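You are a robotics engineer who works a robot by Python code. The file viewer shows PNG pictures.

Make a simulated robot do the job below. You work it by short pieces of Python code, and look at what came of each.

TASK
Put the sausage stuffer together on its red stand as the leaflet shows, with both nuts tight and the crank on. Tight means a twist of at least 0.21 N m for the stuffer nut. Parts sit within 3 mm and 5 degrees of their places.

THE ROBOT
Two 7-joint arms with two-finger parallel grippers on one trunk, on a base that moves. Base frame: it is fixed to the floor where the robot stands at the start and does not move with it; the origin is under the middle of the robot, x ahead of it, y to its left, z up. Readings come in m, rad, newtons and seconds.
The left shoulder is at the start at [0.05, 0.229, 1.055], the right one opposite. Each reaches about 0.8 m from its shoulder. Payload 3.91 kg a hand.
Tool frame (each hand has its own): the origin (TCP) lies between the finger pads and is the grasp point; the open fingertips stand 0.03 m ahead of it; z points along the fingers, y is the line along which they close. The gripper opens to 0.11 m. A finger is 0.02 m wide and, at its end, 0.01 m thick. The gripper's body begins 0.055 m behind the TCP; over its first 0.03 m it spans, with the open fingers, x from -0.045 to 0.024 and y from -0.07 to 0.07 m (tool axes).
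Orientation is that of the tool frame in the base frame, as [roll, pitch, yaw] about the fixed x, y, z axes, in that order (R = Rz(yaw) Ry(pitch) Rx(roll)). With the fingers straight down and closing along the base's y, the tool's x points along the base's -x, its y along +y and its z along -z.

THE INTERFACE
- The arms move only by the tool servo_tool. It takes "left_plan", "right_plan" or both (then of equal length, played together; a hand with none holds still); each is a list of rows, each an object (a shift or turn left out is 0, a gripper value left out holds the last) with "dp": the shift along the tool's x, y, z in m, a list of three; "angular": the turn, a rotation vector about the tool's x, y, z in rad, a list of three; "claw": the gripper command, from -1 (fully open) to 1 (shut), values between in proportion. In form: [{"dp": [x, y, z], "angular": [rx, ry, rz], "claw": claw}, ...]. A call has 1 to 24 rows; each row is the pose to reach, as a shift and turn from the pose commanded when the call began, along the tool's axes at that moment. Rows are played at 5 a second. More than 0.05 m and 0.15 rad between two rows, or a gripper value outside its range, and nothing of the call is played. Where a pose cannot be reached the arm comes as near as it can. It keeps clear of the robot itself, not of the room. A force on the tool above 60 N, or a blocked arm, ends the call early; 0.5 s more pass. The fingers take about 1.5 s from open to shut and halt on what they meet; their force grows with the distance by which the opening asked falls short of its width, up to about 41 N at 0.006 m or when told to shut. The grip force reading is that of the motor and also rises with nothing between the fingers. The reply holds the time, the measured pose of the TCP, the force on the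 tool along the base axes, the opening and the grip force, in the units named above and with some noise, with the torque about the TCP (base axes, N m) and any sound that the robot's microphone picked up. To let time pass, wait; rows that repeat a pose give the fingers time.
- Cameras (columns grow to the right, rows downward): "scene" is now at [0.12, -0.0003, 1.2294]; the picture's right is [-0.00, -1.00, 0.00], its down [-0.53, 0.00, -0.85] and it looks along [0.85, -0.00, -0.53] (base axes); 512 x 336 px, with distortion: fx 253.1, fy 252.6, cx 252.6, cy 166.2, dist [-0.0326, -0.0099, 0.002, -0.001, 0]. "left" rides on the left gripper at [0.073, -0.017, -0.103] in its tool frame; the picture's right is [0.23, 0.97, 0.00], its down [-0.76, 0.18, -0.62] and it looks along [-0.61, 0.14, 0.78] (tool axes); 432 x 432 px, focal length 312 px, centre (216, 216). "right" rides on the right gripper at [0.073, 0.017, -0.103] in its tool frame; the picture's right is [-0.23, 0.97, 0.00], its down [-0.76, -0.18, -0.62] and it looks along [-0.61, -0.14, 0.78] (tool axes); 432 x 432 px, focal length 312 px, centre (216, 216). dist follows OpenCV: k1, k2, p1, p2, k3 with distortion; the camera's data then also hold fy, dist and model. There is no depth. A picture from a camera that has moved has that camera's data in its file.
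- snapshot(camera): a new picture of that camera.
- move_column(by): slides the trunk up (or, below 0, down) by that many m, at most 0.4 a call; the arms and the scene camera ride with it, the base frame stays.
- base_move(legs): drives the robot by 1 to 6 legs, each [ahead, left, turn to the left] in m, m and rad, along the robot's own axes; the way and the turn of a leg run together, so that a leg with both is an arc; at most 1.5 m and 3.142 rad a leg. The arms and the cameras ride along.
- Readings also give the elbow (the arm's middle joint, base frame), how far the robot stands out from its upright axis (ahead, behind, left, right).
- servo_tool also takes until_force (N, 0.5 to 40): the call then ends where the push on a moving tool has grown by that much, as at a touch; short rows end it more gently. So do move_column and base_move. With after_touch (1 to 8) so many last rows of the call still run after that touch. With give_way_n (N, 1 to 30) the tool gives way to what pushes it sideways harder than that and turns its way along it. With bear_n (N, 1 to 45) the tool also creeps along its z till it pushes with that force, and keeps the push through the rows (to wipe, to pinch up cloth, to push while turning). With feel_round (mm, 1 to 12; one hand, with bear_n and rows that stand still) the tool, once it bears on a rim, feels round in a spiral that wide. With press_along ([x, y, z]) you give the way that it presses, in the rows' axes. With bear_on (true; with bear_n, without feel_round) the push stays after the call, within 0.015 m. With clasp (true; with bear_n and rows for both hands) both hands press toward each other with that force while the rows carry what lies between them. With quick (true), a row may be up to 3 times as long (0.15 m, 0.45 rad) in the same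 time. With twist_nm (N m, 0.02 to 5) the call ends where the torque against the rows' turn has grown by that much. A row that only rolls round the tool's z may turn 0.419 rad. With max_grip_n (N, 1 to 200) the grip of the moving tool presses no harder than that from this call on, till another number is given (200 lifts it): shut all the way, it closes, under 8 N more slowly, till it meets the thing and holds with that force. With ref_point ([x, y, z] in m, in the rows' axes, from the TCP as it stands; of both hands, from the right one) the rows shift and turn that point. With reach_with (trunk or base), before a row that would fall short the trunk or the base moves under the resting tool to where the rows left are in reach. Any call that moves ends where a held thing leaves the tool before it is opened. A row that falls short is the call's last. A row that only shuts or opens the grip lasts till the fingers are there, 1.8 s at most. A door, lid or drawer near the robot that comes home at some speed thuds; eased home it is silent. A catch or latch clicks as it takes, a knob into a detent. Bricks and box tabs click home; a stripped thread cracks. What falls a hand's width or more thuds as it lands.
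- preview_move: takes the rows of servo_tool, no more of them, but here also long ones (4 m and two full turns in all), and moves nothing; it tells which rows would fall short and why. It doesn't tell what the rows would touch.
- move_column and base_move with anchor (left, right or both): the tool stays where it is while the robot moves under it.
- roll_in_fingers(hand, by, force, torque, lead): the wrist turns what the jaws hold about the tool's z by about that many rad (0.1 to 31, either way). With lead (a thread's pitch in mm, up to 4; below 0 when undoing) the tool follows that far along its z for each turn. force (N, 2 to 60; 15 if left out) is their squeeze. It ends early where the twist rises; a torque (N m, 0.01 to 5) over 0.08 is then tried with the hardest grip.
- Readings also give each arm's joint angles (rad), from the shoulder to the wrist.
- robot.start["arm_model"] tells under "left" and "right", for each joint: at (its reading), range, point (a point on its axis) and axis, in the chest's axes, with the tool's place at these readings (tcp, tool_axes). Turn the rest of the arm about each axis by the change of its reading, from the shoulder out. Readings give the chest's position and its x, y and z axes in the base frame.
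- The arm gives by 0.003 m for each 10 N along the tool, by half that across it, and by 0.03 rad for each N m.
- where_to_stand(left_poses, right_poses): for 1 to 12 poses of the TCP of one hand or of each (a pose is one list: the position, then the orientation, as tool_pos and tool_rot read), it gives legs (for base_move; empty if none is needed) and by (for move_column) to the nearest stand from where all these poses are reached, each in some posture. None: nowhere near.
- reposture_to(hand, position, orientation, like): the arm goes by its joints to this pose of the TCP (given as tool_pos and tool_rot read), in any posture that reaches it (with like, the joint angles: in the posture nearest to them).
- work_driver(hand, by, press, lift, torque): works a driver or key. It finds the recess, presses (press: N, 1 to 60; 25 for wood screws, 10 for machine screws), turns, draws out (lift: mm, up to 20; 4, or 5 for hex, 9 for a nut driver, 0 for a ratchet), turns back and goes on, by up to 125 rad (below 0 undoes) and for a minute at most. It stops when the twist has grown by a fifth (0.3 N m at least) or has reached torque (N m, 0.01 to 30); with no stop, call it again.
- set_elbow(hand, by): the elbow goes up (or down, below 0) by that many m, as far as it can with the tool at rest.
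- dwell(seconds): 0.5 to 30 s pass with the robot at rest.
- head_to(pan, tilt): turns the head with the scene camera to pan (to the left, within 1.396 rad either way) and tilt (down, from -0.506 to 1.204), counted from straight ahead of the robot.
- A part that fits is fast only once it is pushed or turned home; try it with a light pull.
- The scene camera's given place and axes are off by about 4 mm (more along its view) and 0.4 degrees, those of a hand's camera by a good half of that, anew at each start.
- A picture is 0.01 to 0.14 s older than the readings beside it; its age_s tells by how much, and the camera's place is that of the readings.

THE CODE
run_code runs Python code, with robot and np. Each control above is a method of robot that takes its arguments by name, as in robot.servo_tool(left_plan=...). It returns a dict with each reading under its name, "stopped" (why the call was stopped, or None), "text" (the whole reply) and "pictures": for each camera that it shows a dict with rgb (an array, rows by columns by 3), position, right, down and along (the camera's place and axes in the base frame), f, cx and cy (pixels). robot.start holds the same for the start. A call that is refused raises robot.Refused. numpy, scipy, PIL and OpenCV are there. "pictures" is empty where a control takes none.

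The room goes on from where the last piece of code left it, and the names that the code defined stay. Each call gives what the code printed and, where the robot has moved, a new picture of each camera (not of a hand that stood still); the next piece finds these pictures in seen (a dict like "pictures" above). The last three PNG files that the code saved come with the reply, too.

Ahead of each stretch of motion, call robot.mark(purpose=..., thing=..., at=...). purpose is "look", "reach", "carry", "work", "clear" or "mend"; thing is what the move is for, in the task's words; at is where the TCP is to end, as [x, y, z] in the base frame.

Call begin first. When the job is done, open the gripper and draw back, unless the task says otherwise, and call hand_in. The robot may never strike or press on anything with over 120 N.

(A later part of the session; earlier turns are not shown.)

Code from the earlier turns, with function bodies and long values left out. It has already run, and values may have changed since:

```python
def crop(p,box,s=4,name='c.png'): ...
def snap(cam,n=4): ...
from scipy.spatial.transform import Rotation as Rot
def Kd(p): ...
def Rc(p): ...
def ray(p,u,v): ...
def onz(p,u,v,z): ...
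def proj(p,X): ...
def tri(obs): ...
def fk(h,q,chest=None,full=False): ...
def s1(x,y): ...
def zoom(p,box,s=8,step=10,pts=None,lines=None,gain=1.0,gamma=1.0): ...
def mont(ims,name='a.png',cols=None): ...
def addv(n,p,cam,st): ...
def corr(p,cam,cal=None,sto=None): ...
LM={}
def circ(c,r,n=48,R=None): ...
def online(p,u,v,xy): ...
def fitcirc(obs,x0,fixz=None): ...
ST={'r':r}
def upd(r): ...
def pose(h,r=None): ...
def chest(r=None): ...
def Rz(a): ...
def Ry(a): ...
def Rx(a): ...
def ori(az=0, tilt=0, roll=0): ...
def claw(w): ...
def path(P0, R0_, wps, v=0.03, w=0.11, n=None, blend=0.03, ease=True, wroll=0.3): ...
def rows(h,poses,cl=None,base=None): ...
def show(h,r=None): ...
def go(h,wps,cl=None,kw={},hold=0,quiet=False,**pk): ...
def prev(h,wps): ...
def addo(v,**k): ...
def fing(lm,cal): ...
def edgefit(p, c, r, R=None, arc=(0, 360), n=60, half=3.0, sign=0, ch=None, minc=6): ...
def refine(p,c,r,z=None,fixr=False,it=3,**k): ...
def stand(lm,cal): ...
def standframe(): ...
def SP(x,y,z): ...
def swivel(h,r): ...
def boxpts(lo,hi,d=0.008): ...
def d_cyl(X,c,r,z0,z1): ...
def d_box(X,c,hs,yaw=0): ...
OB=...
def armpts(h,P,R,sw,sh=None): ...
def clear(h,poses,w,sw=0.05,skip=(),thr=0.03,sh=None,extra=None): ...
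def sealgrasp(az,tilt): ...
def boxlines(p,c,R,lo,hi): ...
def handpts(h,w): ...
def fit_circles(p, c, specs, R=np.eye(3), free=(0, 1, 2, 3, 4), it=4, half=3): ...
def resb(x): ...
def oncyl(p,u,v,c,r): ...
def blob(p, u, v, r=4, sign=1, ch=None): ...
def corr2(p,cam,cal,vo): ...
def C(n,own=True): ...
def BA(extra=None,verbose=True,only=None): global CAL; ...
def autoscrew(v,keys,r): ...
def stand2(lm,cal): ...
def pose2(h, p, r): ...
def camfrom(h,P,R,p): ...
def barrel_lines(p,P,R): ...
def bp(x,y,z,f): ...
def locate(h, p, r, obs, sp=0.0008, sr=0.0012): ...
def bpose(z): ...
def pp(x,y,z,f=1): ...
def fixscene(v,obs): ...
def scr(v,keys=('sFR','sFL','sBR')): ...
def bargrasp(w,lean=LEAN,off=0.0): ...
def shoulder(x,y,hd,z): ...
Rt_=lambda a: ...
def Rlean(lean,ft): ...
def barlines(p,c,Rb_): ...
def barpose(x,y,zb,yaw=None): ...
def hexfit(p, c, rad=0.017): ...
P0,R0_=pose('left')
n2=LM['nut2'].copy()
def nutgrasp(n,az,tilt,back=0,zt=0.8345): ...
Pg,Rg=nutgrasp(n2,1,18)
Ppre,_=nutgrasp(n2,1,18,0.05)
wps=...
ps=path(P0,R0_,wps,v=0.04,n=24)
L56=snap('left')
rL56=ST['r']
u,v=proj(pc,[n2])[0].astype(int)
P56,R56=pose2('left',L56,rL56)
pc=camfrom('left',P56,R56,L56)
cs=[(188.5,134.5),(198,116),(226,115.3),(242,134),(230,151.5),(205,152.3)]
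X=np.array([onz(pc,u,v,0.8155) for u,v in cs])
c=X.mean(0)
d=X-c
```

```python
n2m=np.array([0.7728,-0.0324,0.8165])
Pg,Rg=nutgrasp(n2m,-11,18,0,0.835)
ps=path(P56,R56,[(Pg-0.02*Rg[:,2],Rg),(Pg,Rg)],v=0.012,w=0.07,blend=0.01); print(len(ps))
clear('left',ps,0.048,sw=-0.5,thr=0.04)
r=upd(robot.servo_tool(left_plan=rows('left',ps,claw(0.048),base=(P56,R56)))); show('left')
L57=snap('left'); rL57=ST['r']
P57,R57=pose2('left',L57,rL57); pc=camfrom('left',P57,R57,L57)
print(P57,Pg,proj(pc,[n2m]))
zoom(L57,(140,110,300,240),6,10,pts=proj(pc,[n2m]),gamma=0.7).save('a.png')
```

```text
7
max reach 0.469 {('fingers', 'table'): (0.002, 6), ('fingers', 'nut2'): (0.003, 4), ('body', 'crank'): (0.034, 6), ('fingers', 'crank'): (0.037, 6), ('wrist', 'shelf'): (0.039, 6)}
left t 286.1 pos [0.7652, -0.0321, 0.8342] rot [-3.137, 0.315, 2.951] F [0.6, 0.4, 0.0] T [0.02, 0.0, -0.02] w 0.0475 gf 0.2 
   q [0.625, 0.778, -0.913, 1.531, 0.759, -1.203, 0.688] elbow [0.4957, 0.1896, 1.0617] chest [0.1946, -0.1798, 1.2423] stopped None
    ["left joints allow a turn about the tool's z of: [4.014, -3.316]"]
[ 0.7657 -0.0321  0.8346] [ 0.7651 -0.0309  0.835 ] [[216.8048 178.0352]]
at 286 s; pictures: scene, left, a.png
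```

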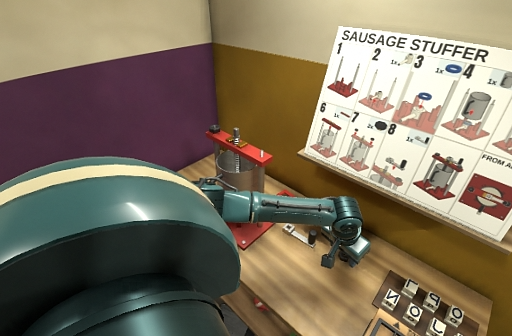

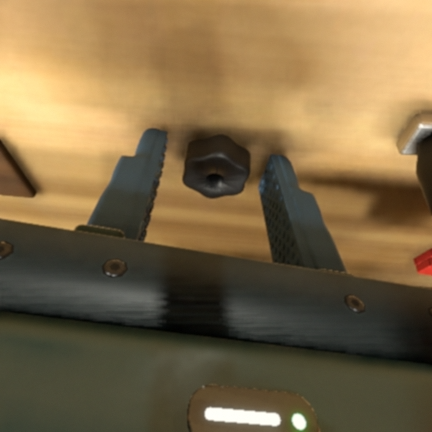

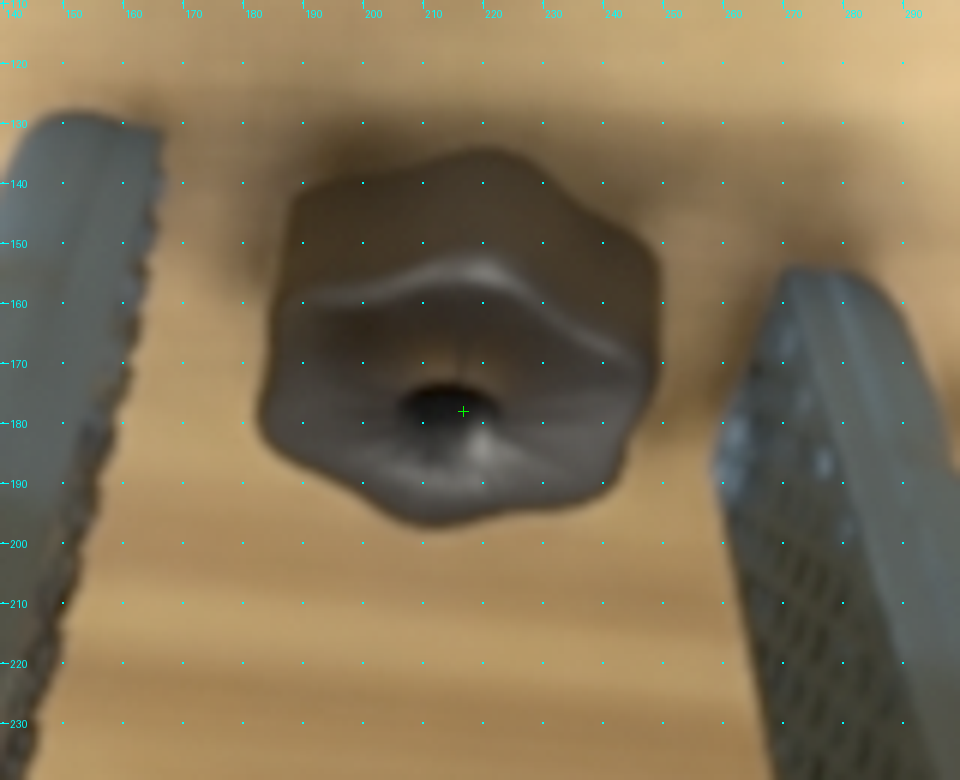

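```python
r=upd(robot.servo_tool(left_plan=[{'claw':1}],max_grip_n=200)); show('left')
L58=snap('left'); rL58=ST['r']
P58,R58=pose2('left',L58,rL58); pc=camfrom('left',P58,R58,L58)
zoom(L58,(140,110,300,240),6,10,pts=proj(pc,[n2m]),gamma=0.7).save('a.png')
print(P58)
```

```text
left t 286.9 pos [0.7651, -0.0317, 0.8354] rot [-3.137, 0.315, 2.951] F [0.1, 0.2, 0.3] T [0.01, -0.02, -0.01] w 0.0315 gf 40.6 
   q [0.627, 0.78, -0.913, 1.532, 0.759, -1.204, 0.688] elbow [0.4957, 0.1896, 1.0617] chest [0.1946, -0.1798, 1.2423] stopped None
    ["left joints allow a turn about the tool's z of: [4.014, -3.316]"]
[ 0.766  -0.0314  0.8356]
at 287 s; pictures: scene, left, a.png
```

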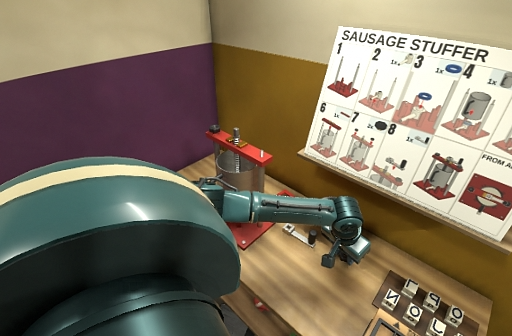

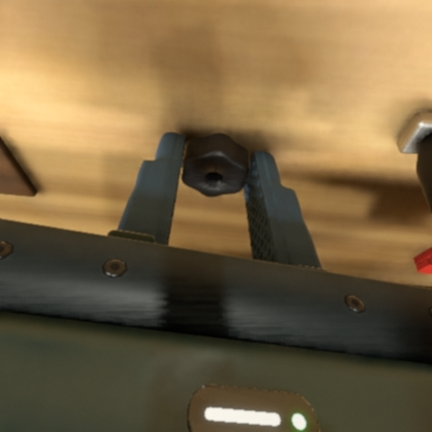

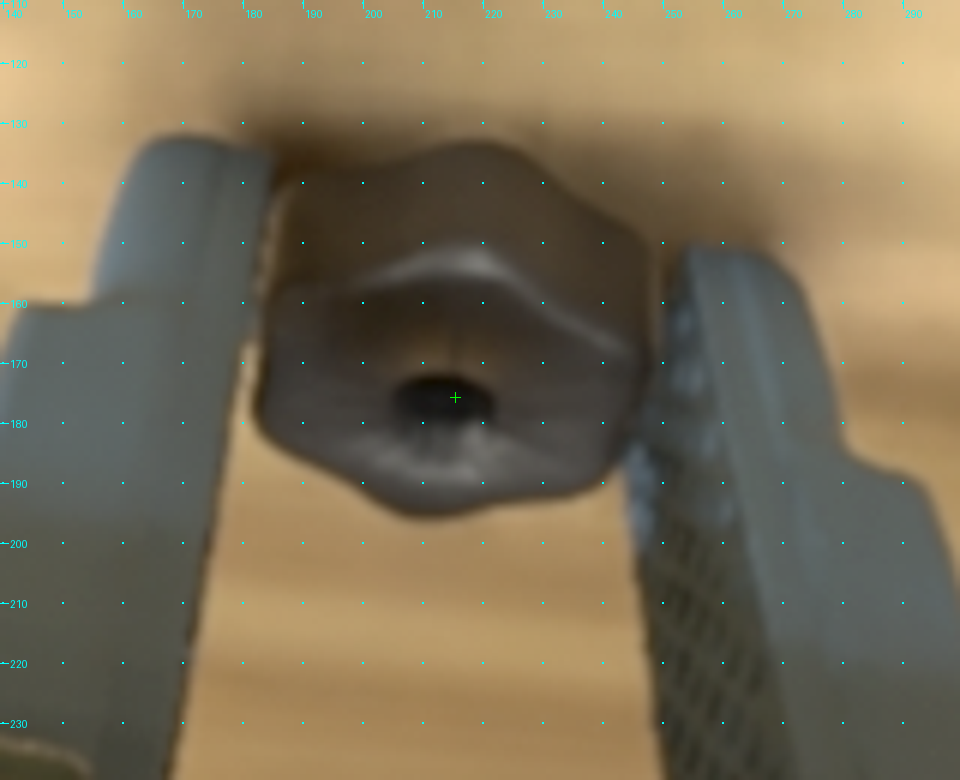

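```python
nt=onz(pc,213.7,176,0.8165); nt_t=R58.T@(nt-P58); nb_t=R58.T@(nt-[0,0,0.0167]-P58); print(nt,nt_t,nb_t)
Rs2=Rz(np.radians(66))@R58
sR=LM['studR']
Phov=sR+[0,0,0.022]-Rs2@nb_t
held=boxpts([-.017,-.016,-.009],[.017,.016,.009],.006)@R58+ (nt_t+nb_t)/2
wps=[(P58+[-0.012,0.002,0.05],R58),(np.array([0.66,0.02,0.98]),Rz(np.radians(12))@R58),(np.array([0.635,0.11,1.15]),Rz(np.radians(45))@R58),(Phov+[-0.01,-0.01,0.018],Rs2),(Phov,Rs2)]
print(Phov)
ps=path(P58,R58,wps,v=0.03); print(len(ps))
prev('left',wps+[(Phov-[0,0,0.035],Rs2)])
clear('left',ps,0.032,sw=-0.5,thr=0.045,extra=held,skip=('nut2',))
```

```text
[ 0.773  -0.0332  0.8165] [-0.001  -0.0004  0.0204] [ 0.0042 -0.0003  0.0363]
[0.6966 0.2045 1.1394]
21
every row is in reach
max reach 0.462 {('held', 'table'): (0.006, 0), ('fingers', 'table'): (0.009, 0), ('held', 'colR'): (0.023, 20), ('fingers', 'colR'): (0.028, 20), ('wrist', 'shelf'): (0.038, 0), ('held', 'bar'): (0.038, 20), ('body', 'crank'): (0.04, 0), ('body', 'shelf'): (0.042, 3), ('fingers', 'bar'): (0.042, 20)}
at 287 s; pictures: scene
```

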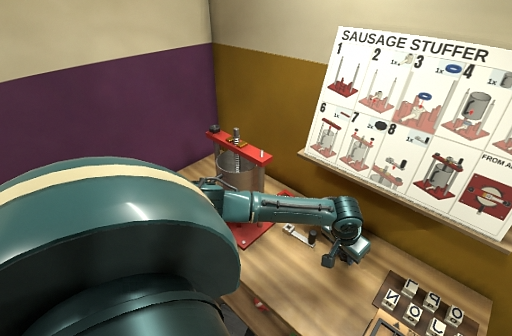

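```python
robot.mark(purpose='carry',thing='second nut, onto the right stud',at=[float(x) for x in Phov-[0,0,0.033]])
r=upd(robot.servo_tool(left_plan=rows('left',ps,1,base=(P58,R58)))); show('left')
L59=snap('left'); rL59=ST['r']; S59=snap('scene')
P59,R59=pose2('left',L59,rL59); pc=camfrom('left',P59,R59,L59)
pts=proj(pc,[sR,sR-[0,0,0.0172],P59+R59@nt_t,LM['sFR'],LM['sBR']]); print(P59,pts)
zoom(L59,(160,80,270,210),8,10,pts=pts,gamma=0.8).save('a.png')
```

```text
left t 291.4 pos [0.6971, 0.2063, 1.1384] rot [-3.139, 0.312, -2.187] F [-0.2, 0.2, 0.6] T [-0.02, 0.04, -0.02] w 0.0315 gf 40.8 
   q [0.759, 1.457, -0.45, 1.881, 1.258, -1.883, 1.494] elbow [0.4205, 0.3115, 1.2225] chest [0.1947, -0.1797, 1.2424] stopped None
    ["left joints allow a turn about the tool's z of: [4.363, -1.571]"]
[0.6964 0.2059 1.1387] [[ 217.6476  120.641 ]
 [ 219.6903  100.5613]
 [ 213.7     176.    ]
 [ 316.5636 -105.3996]
 [ 161.3032  -31.726 ]]
at 291 s; pictures: scene, left, a.png
```

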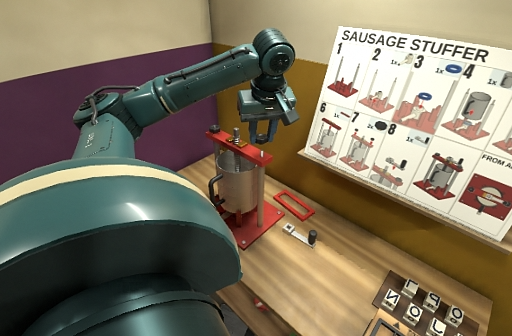

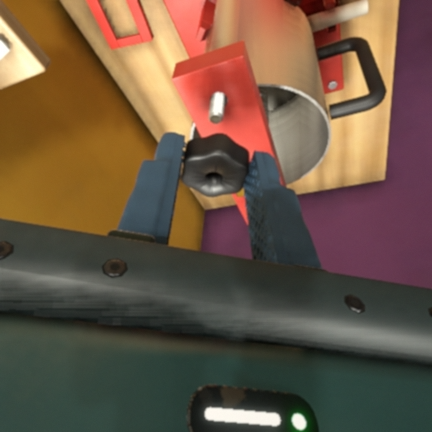

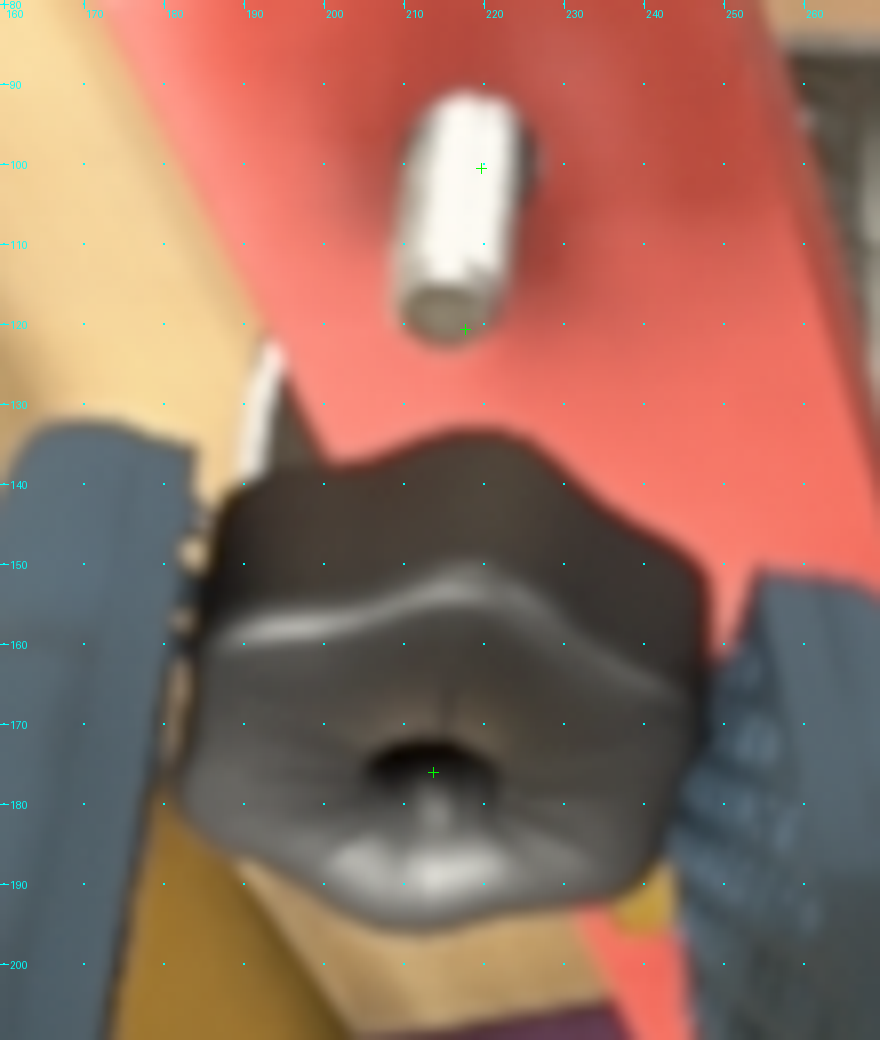

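```python
print(proj(pc,[LM['sFL']]), blob(L59,333,85,4))
Pl,Rl=locate('left',L59,rL59,[('sFL',blob(L59,333,85,4)),('studR',(215,119))],sp=0.0012)
d1=onz(pc,215,119,sR[2])-(P59+R59@nb_t); d2=sR-(Pl+Rl@nb_t); print(d1,d2)
print('nut axis',R59@(nt_t-nb_t)/0.0167)
```

```text
[[333.1845  85.8424]] (332.3, 84.6)
locate [-0.001   0.0012  0.0003  0.0006  0.     -0.0002] [ 0.   0.4  0.1 -0.1]
[ 0.0011 -0.0028 -0.0212] [ 0.0012 -0.0026 -0.0215]
nut axis [0.002  0.0019 1.    ]
at 291 s; pictures: none, as the robot has not moved
```

```python
dxy=np.array([0.0011,-0.0027,0])
zs=[0.003,0.007,0.011,0.015,0.018,0.020,0.022,0.024,0.026,0.028,0.030,0.0315,0.033,0.0345,0.036,0.0375]
ps=[(P59+dxy*min(1,(i+1)/3)-[0,0,z],R59) for i,z in enumerate(zs)]
r=upd(robot.servo_tool(left_plan=rows('left',ps,1,base=(P59,R59)),until_force=4)); show('left')
L60=snap('left'); rL60=ST['r']; S60=snap('scene')
P60,R60=pose2('left',L60,rL60); print(P60-P59)
zoom(L60,(160,80,270,210),8,10,gamma=0.8).save('a.png'); zoom(S60,(235,120,290,175),14,5,gamma=0.7).save('b.png')
```

```text
left t 293.8 pos [0.6976, 0.2044, 1.1163] rot [-3.139, 0.308, -2.189] F [-2.7, -1.7, -0.9] T [-0.06, 0.09, 0.0] w 0.0315 gf 41.3 
   q [0.709, 1.468, -0.473, 1.892, 1.253, -1.815, 1.517] elbow [0.4207, 0.3157, 1.2241] chest [0.1944, -0.1799, 1.2424] stopped stopped in row 9 (left hand): the force on the tool changed by as much as was asked; the commanded pose now lies on the row's line, as far along as the tool got
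    ["left joints allow a turn about the tool's z of: [4.538, -1.571]", "stopped in row 9 (left hand): the force on the tool changed by as much as was asked; the commanded pose now lies on the row's line, as far along as the tool got"]
[ 0.002  -0.002  -0.0225]
at 294 s; pictures: scene, left, a.png, b.png
```

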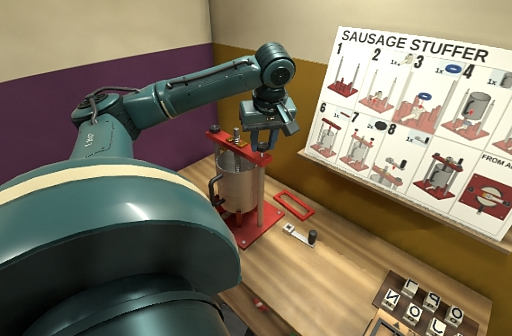

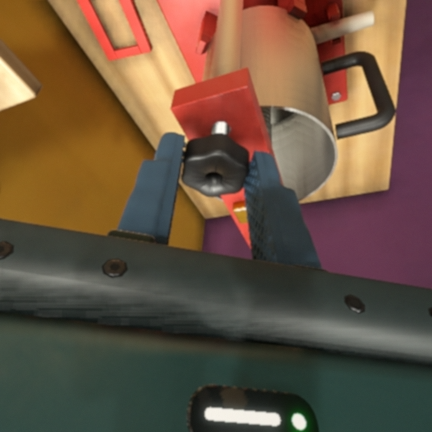

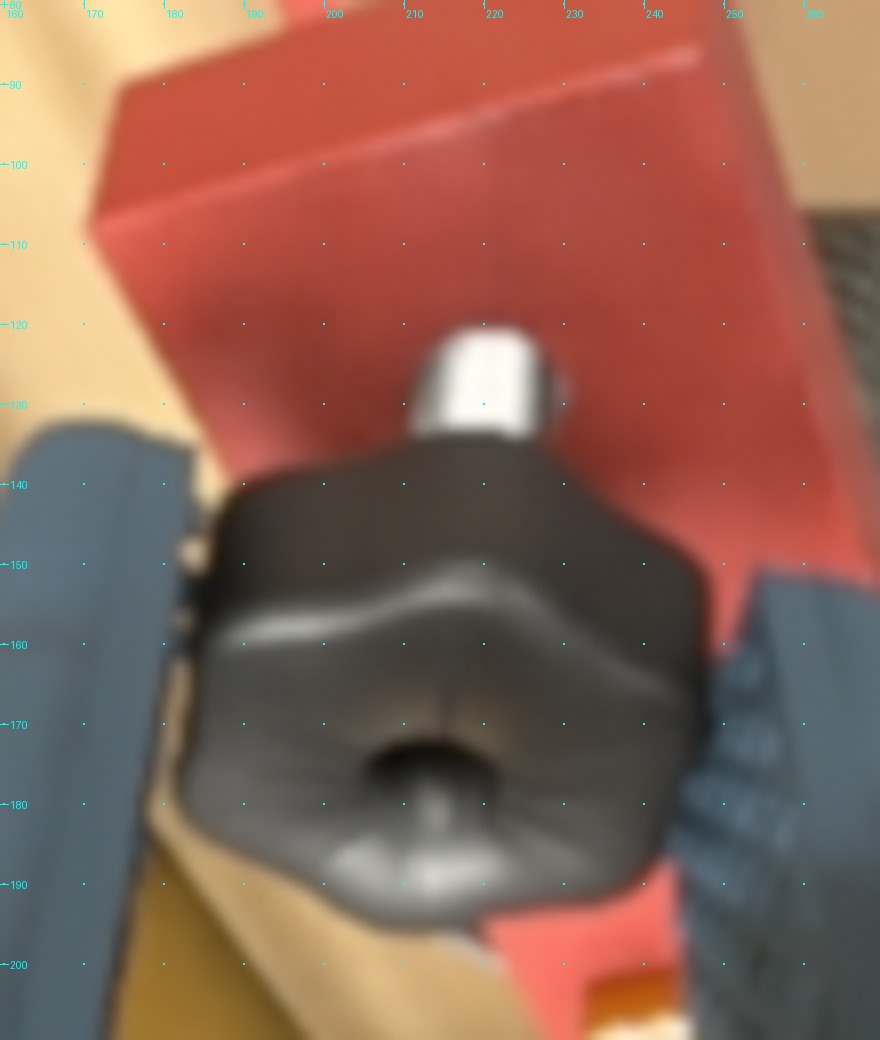

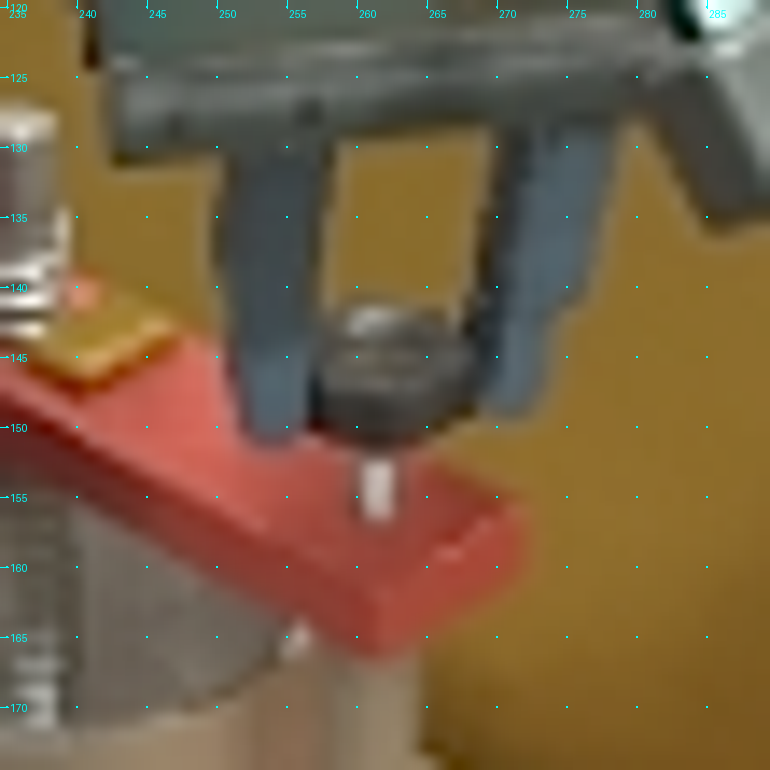

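```python
dxy=np.array([-0.0012,-0.0008,0])
zs=[0.0003,0.0015,0.003,0.005,0.007,0.0085,0.0095,0.0105,0.0115,0.0125,0.0135,0.0145]
ps=[(P60+dxy-[0,0,z],R60) for i,z in enumerate(zs)]
r=upd(robot.servo_tool(left_plan=rows('left',ps,1,base=(P60,R60)),until_force=7)); show('left')
L61=snap('left'); rL61=ST['r']; S61=snap('scene')
P61,R61=pose2('left',L61,rL61); print(P61-P60, P61+R61@nb_t)
zoom(L61,(160,80,270,210),8,10,gamma=0.8).save('a.png'); zoom(S61,(235,120,290,175),14,5,gamma=0.7).save('b.png')
```

```text
left t 296.7 pos [0.698, 0.204, 1.1067] rot [-3.138, 0.313, -2.187] F [0.9, 0.3, 0.5] T [0.01, -0.02, 0.03] w 0.0315 gf 41.2 
   q [0.679, 1.487, -0.483, 1.906, 1.251, -1.773, 1.534] elbow [0.4165, 0.3151, 1.2234] chest [0.1946, -0.1799, 1.2423] stopped stopped in row 12 (left hand): the force on the tool changed by as much as was asked; the commanded pose now lies on the row's line, as far along as the tool got
    ["left joints allow a turn about the tool's z of: [4.538, -1.396]", "stopped in row 12 (left hand): the force on the tool changed by as much as was asked; the commanded pose now lies on the row's line, as far along as the tool got"]
[-0.0004 -0.0002 -0.0093] [0.7024 0.2093 1.0711]
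at 297 s; pictures: scene, left, a.png, b.png
```

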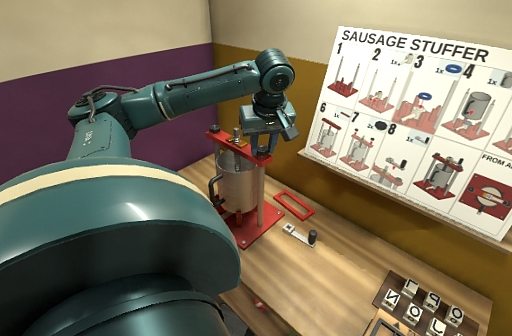

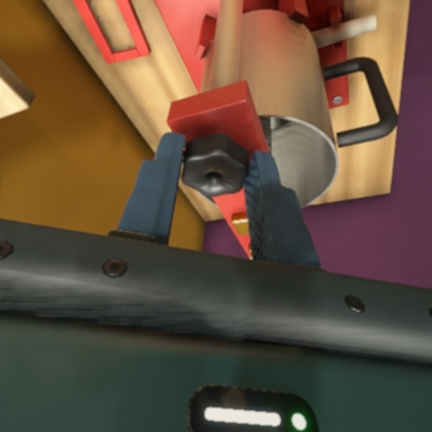

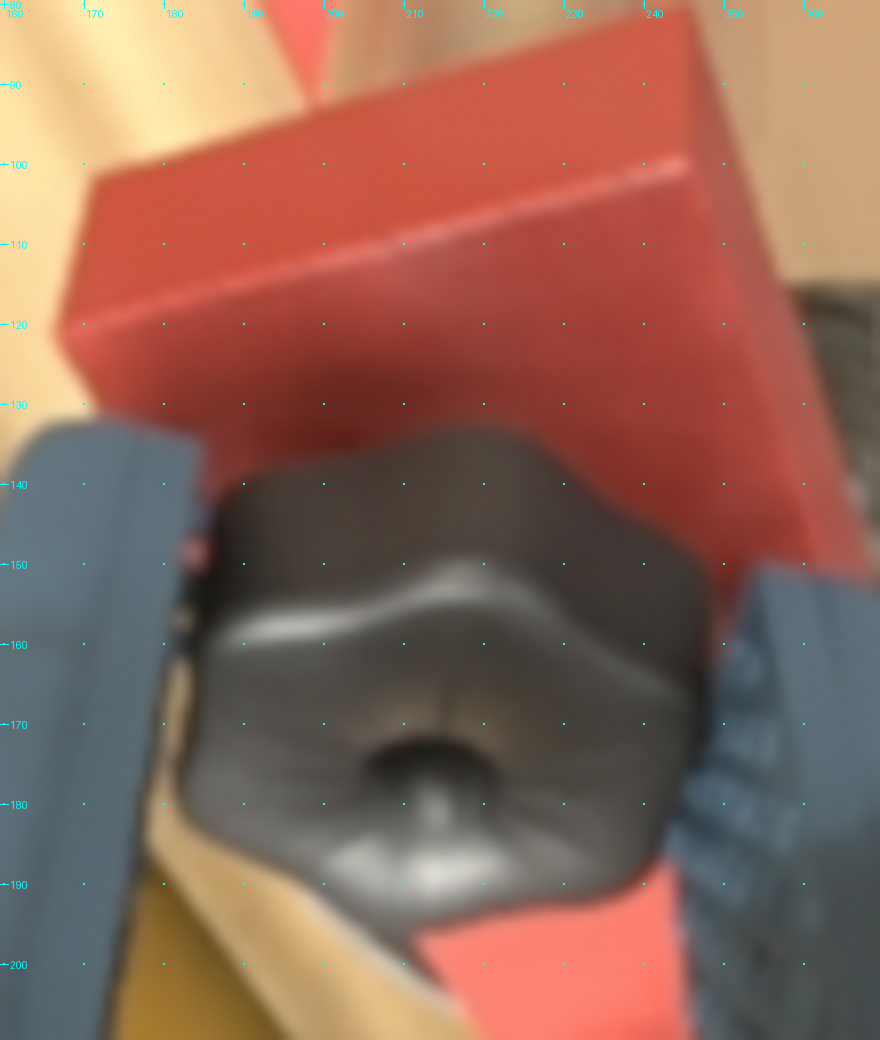

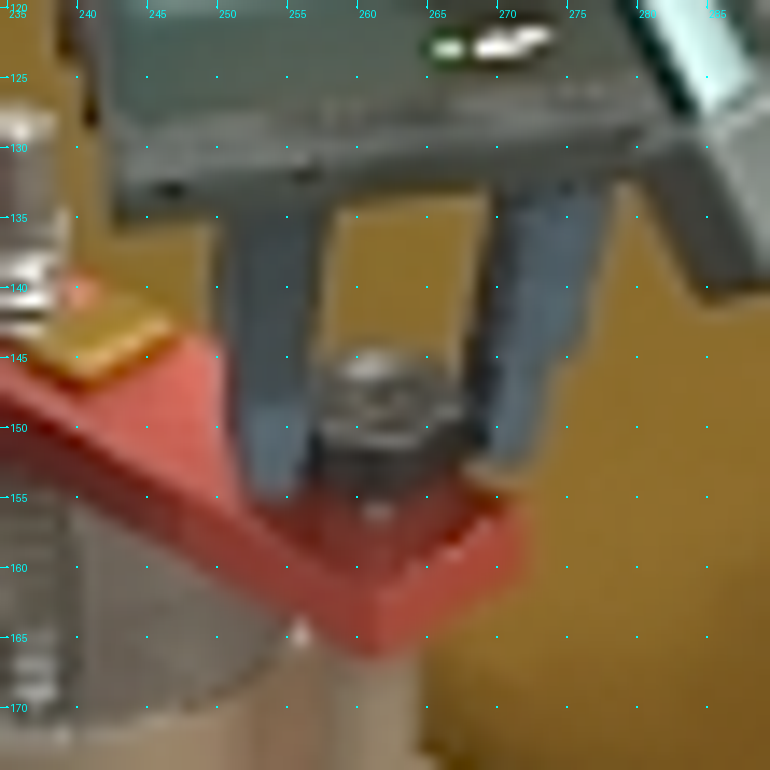

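```python
nbw=P61+R61@nb_t
Rv=ori(55,0); Pv=np.array([nbw[0]+0.0002,nbw[1],nbw[2]+0.0335])
ps=[(P61,R61)]+path(P61,R61,[(Pv,Rv)],v=0.01,w=0.09,n=5)
clear('left',ps,0.045,sw=0,thr=0.03,skip=('nut2',))
robot.mark(purpose='work',thing='second nut',at=[float(x) for x in Pv-[0,0,0.006]])
r=upd(robot.servo_tool(left_plan=rows('left',ps,claw(0.043),base=(P61,R61)))); show('left')
L62=snap('left'); rL62=ST['r']; S62=snap('scene')
P62,R62=pose2('left',L62,rL62); print(P62,Pv)
pc=camfrom('left',P62,R62,L62)
zoom(L62,(150,110,280,220),7,10,gamma=0.8,pts=proj(pc,[P62+R62[:,2]*0.0168])).save('a.png'); zoom(S62,(235,120,290,175),14,5,gamma=0.7).save('b.png')
```

```text
max reach 0.442 {('fingers', 'bar'): (0.009, 5), ('fingers', 'colR'): (0.012, 0)}
left t 298.6 pos [0.7027, 0.2077, 1.1045] rot [3.138, 0.002, -2.179] F [0.6, -0.3, -0.1] T [-0.02, -0.02, -0.01] w 0.0434 gf 0.1 
   q [0.73, 1.4, -0.445, 1.651, 1.461, -1.873, 1.384] elbow [0.4315, 0.3054, 1.2084] chest [0.1946, -0.1798, 1.2424] stopped None
    ["left joints allow a turn about the tool's z of: [4.363, -1.571]"]
[0.7022 0.2076 1.105 ] [0.7026 0.2093 1.1046]
at 299 s; pictures: scene, left, a.png, b.png
```

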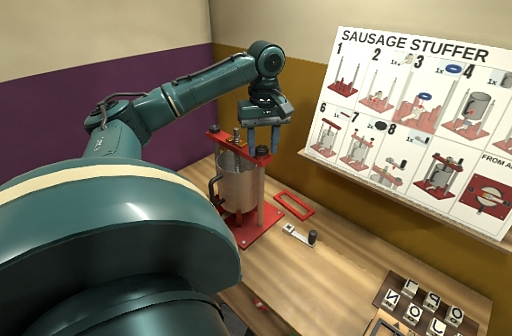

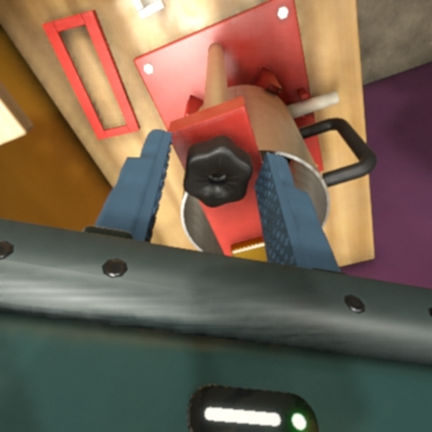

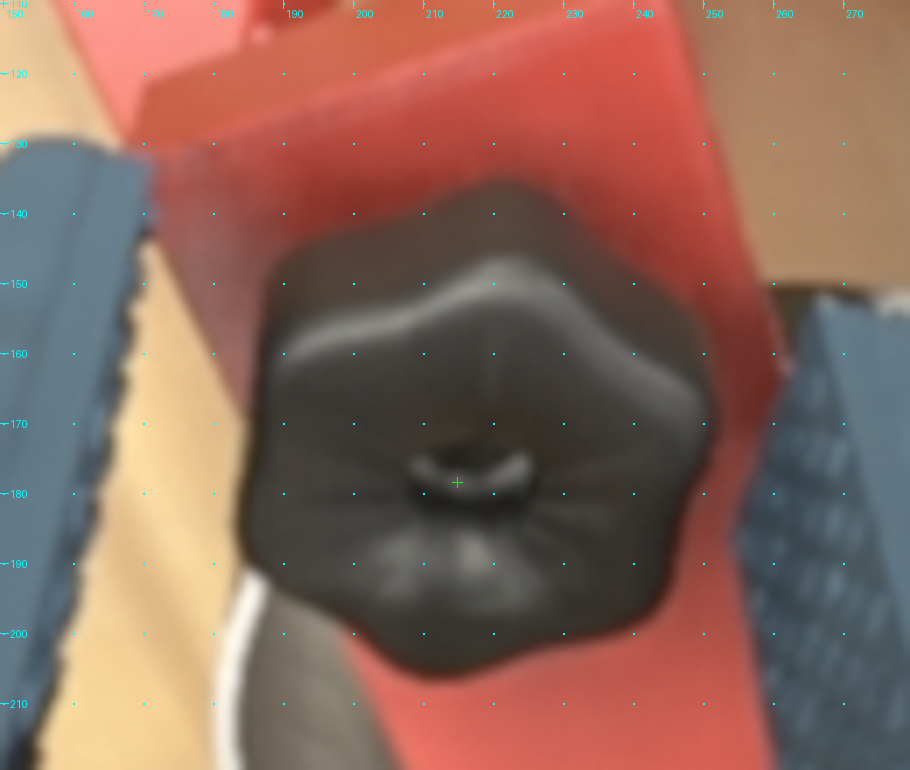

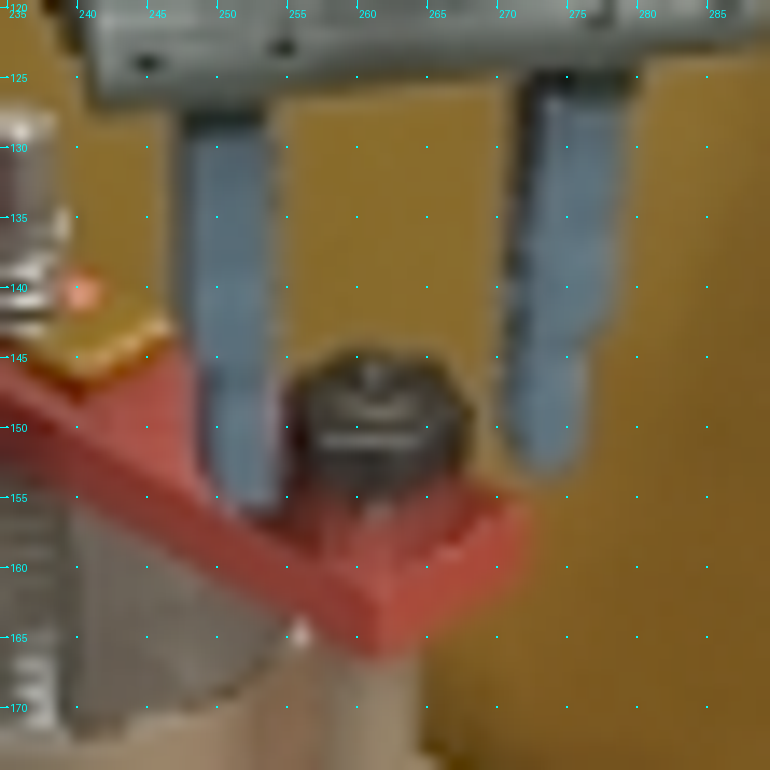

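```python
r=upd(robot.servo_tool(left_plan=[{'dp':[-0.0003,0.001,0],'claw':1}],max_grip_n=15)); show('left')
r=upd(robot.roll_in_fingers(hand='left',by=31,force=15,torque=0.32,lead=1.4)); show('left')
L63=snap('left'); rL63=ST['r']; S63=snap('scene')
zoom(L63,(100,40,330,260),4,20,gamma=0.7).save('a.png'); mont([zoom(S,(245,135,280,170),14,5,gamma=0.6) for S in (S62,S63)],'b.png')
print(pose2('left',L63,rL63)[0])
```

```text
left t 299.7 pos [0.701, 0.2092, 1.1049] rot [3.14, 0.002, -2.179] F [1.1, 0.2, 0.9] T [0.0, -0.05, -0.01] w 0.0322 gf 11.4 
   q [0.721, 1.41, -0.445, 1.653, 1.468, -1.862, 1.382] elbow [0.4316, 0.3074, 1.2117] chest [0.1947, -0.1799, 1.2424] stopped None
    ["left joints allow a turn about the tool's z of: [4.363, -1.571]"]
left t 362.3 pos [0.7031, 0.2101, 1.101] rot [-3.138, 0.0, 0.073] F [0.7, 0.8, 0.6] T [0.0, -0.02, 0.01] w 0.0487 gf 0.2 
   q [0.648, 1.384, -0.354, 1.649, 1.435, -1.881, -2.656] elbow [0.4316, 0.3069, 1.2005] chest [0.1946, -0.1798, 1.2424] stopped None
    ['fingers rolled: 19.722', 'strokes: 7']
[0.7035 0.2103 1.1006]
at 362 s; pictures: scene, left, a.png, b.png
```

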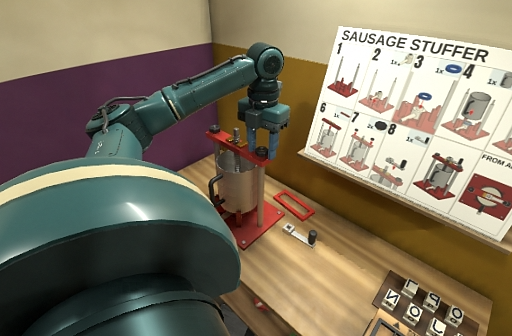

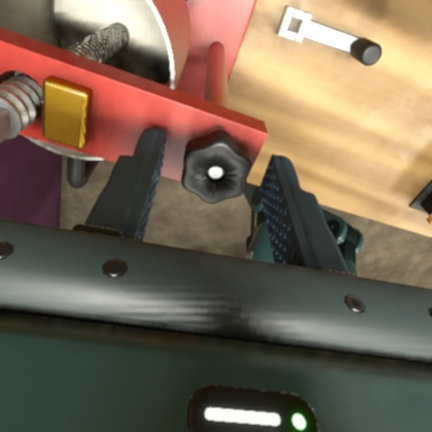

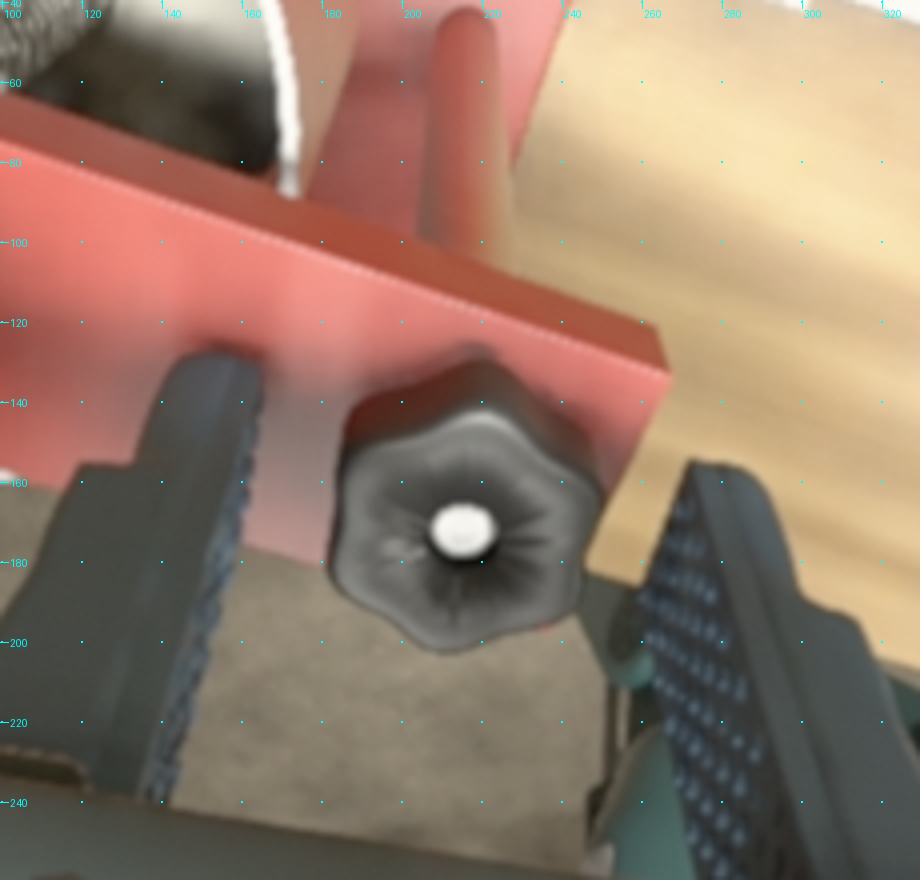

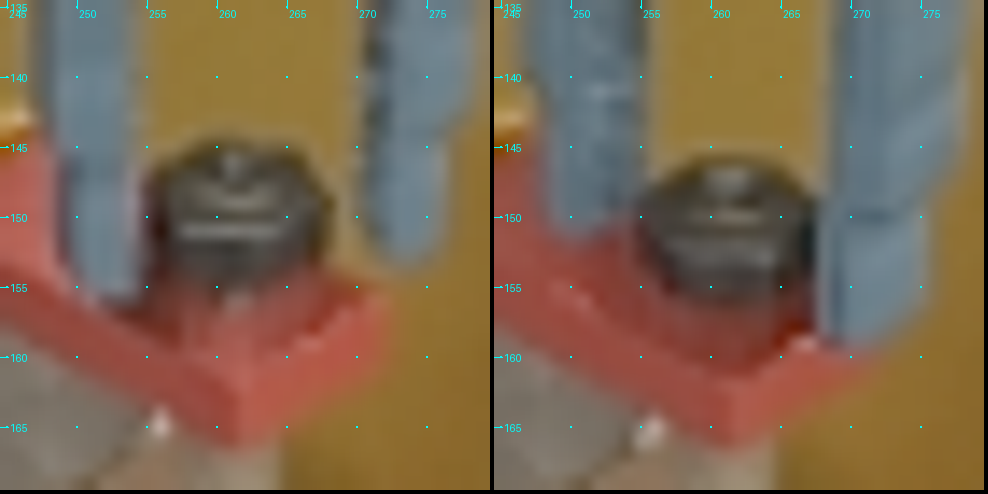

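```python
r=upd(robot.roll_in_fingers(hand='left',by=19,force=15,torque=0.32,lead=1.25)); show('left')
L64=snap('left'); rL64=ST['r']; S64=snap('scene')
zoom(L64,(100,40,330,260),4,20,gamma=0.7).save('a.png'); mont([zoom(S,(245,135,280,170),14,5,gamma=0.6) for S in (S63,S64)],'b.png')
print(pose2('left',L64,rL64)[0])
```

```text
left t 398.0 pos [0.7028, 0.2112, 1.0999] rot [3.139, -0.014, 1.008] F [-0.6, -0.2, 1.2] T [0.0, 0.01, -0.02] w 0.0494 gf 0.0 
   q [0.609, 1.372, -0.309, 1.656, 1.414, -1.888, -1.723] elbow [0.4311, 0.3059, 1.195] chest [0.1946, -0.1798, 1.2424] stopped the twist at the wrist rose to the torque asked for
    ['fingers rolled: 5.603', 'strokes: 4', 'stopped: the twist at the wrist rose to the torque asked for']
[0.7037 0.2105 1.0998]
at 398 s; pictures: scene, left, a.png, b.png
```

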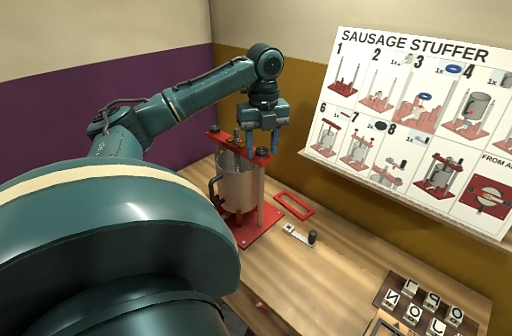

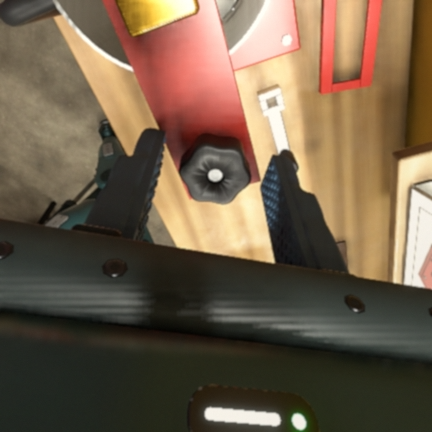

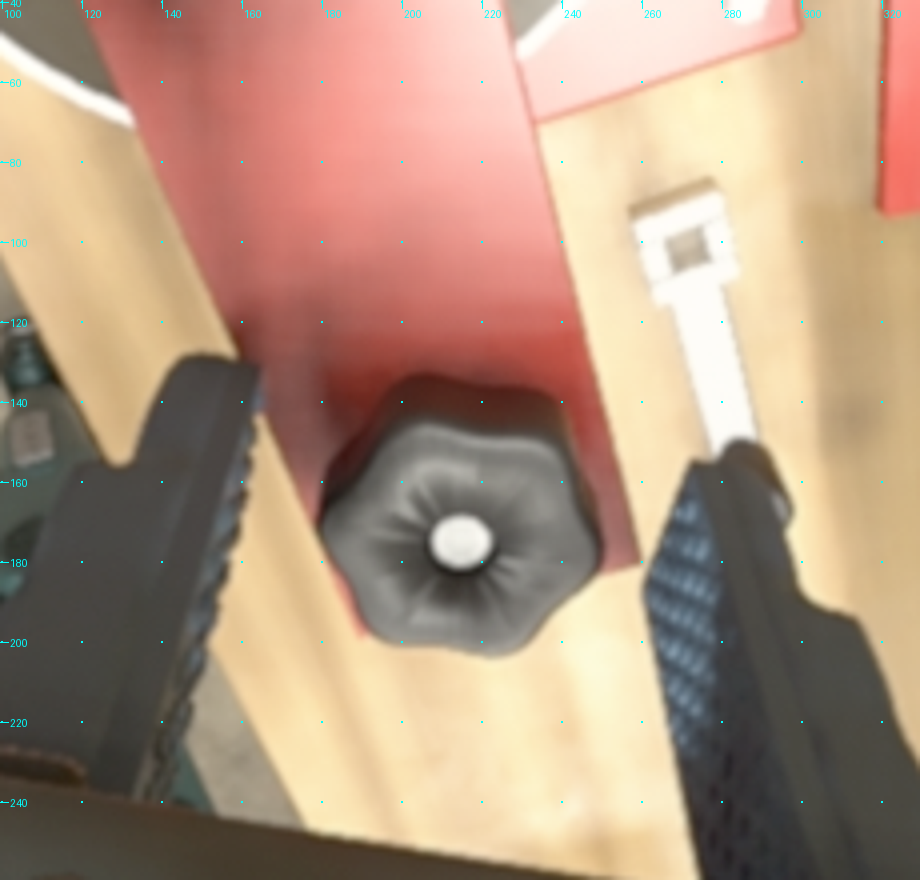

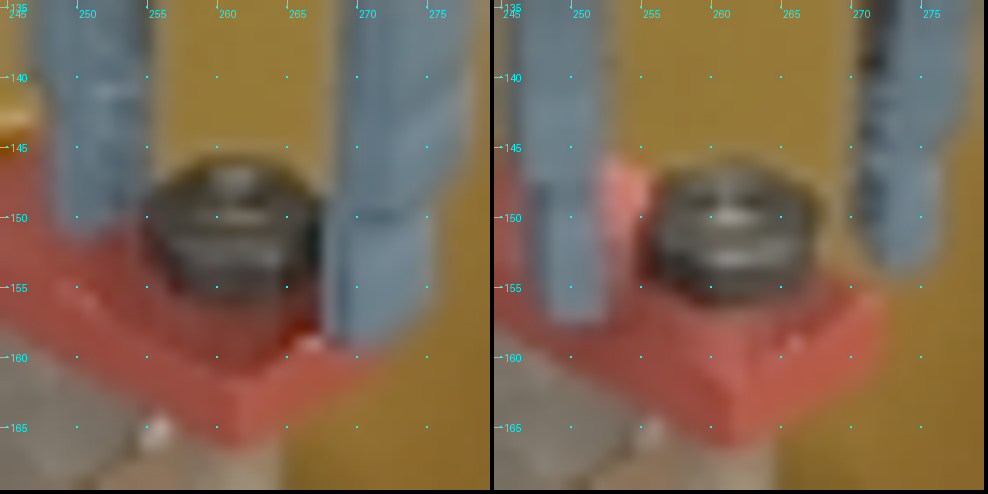

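```python
mont([zoom(L63,(265,0,395,80),7,10),zoom(S64,(270,210,335,255),14,5)],'a.png',1)
mont([zoom(L56,(330,95,432,215),5,10),zoom(L64,(245,75,310,175),6,10)],'b.png')
zoom(S64,(370,125,512,235),7,20).save('c.png')
```

```text
at 398 s; pictures: a.png, b.png, c.png
```

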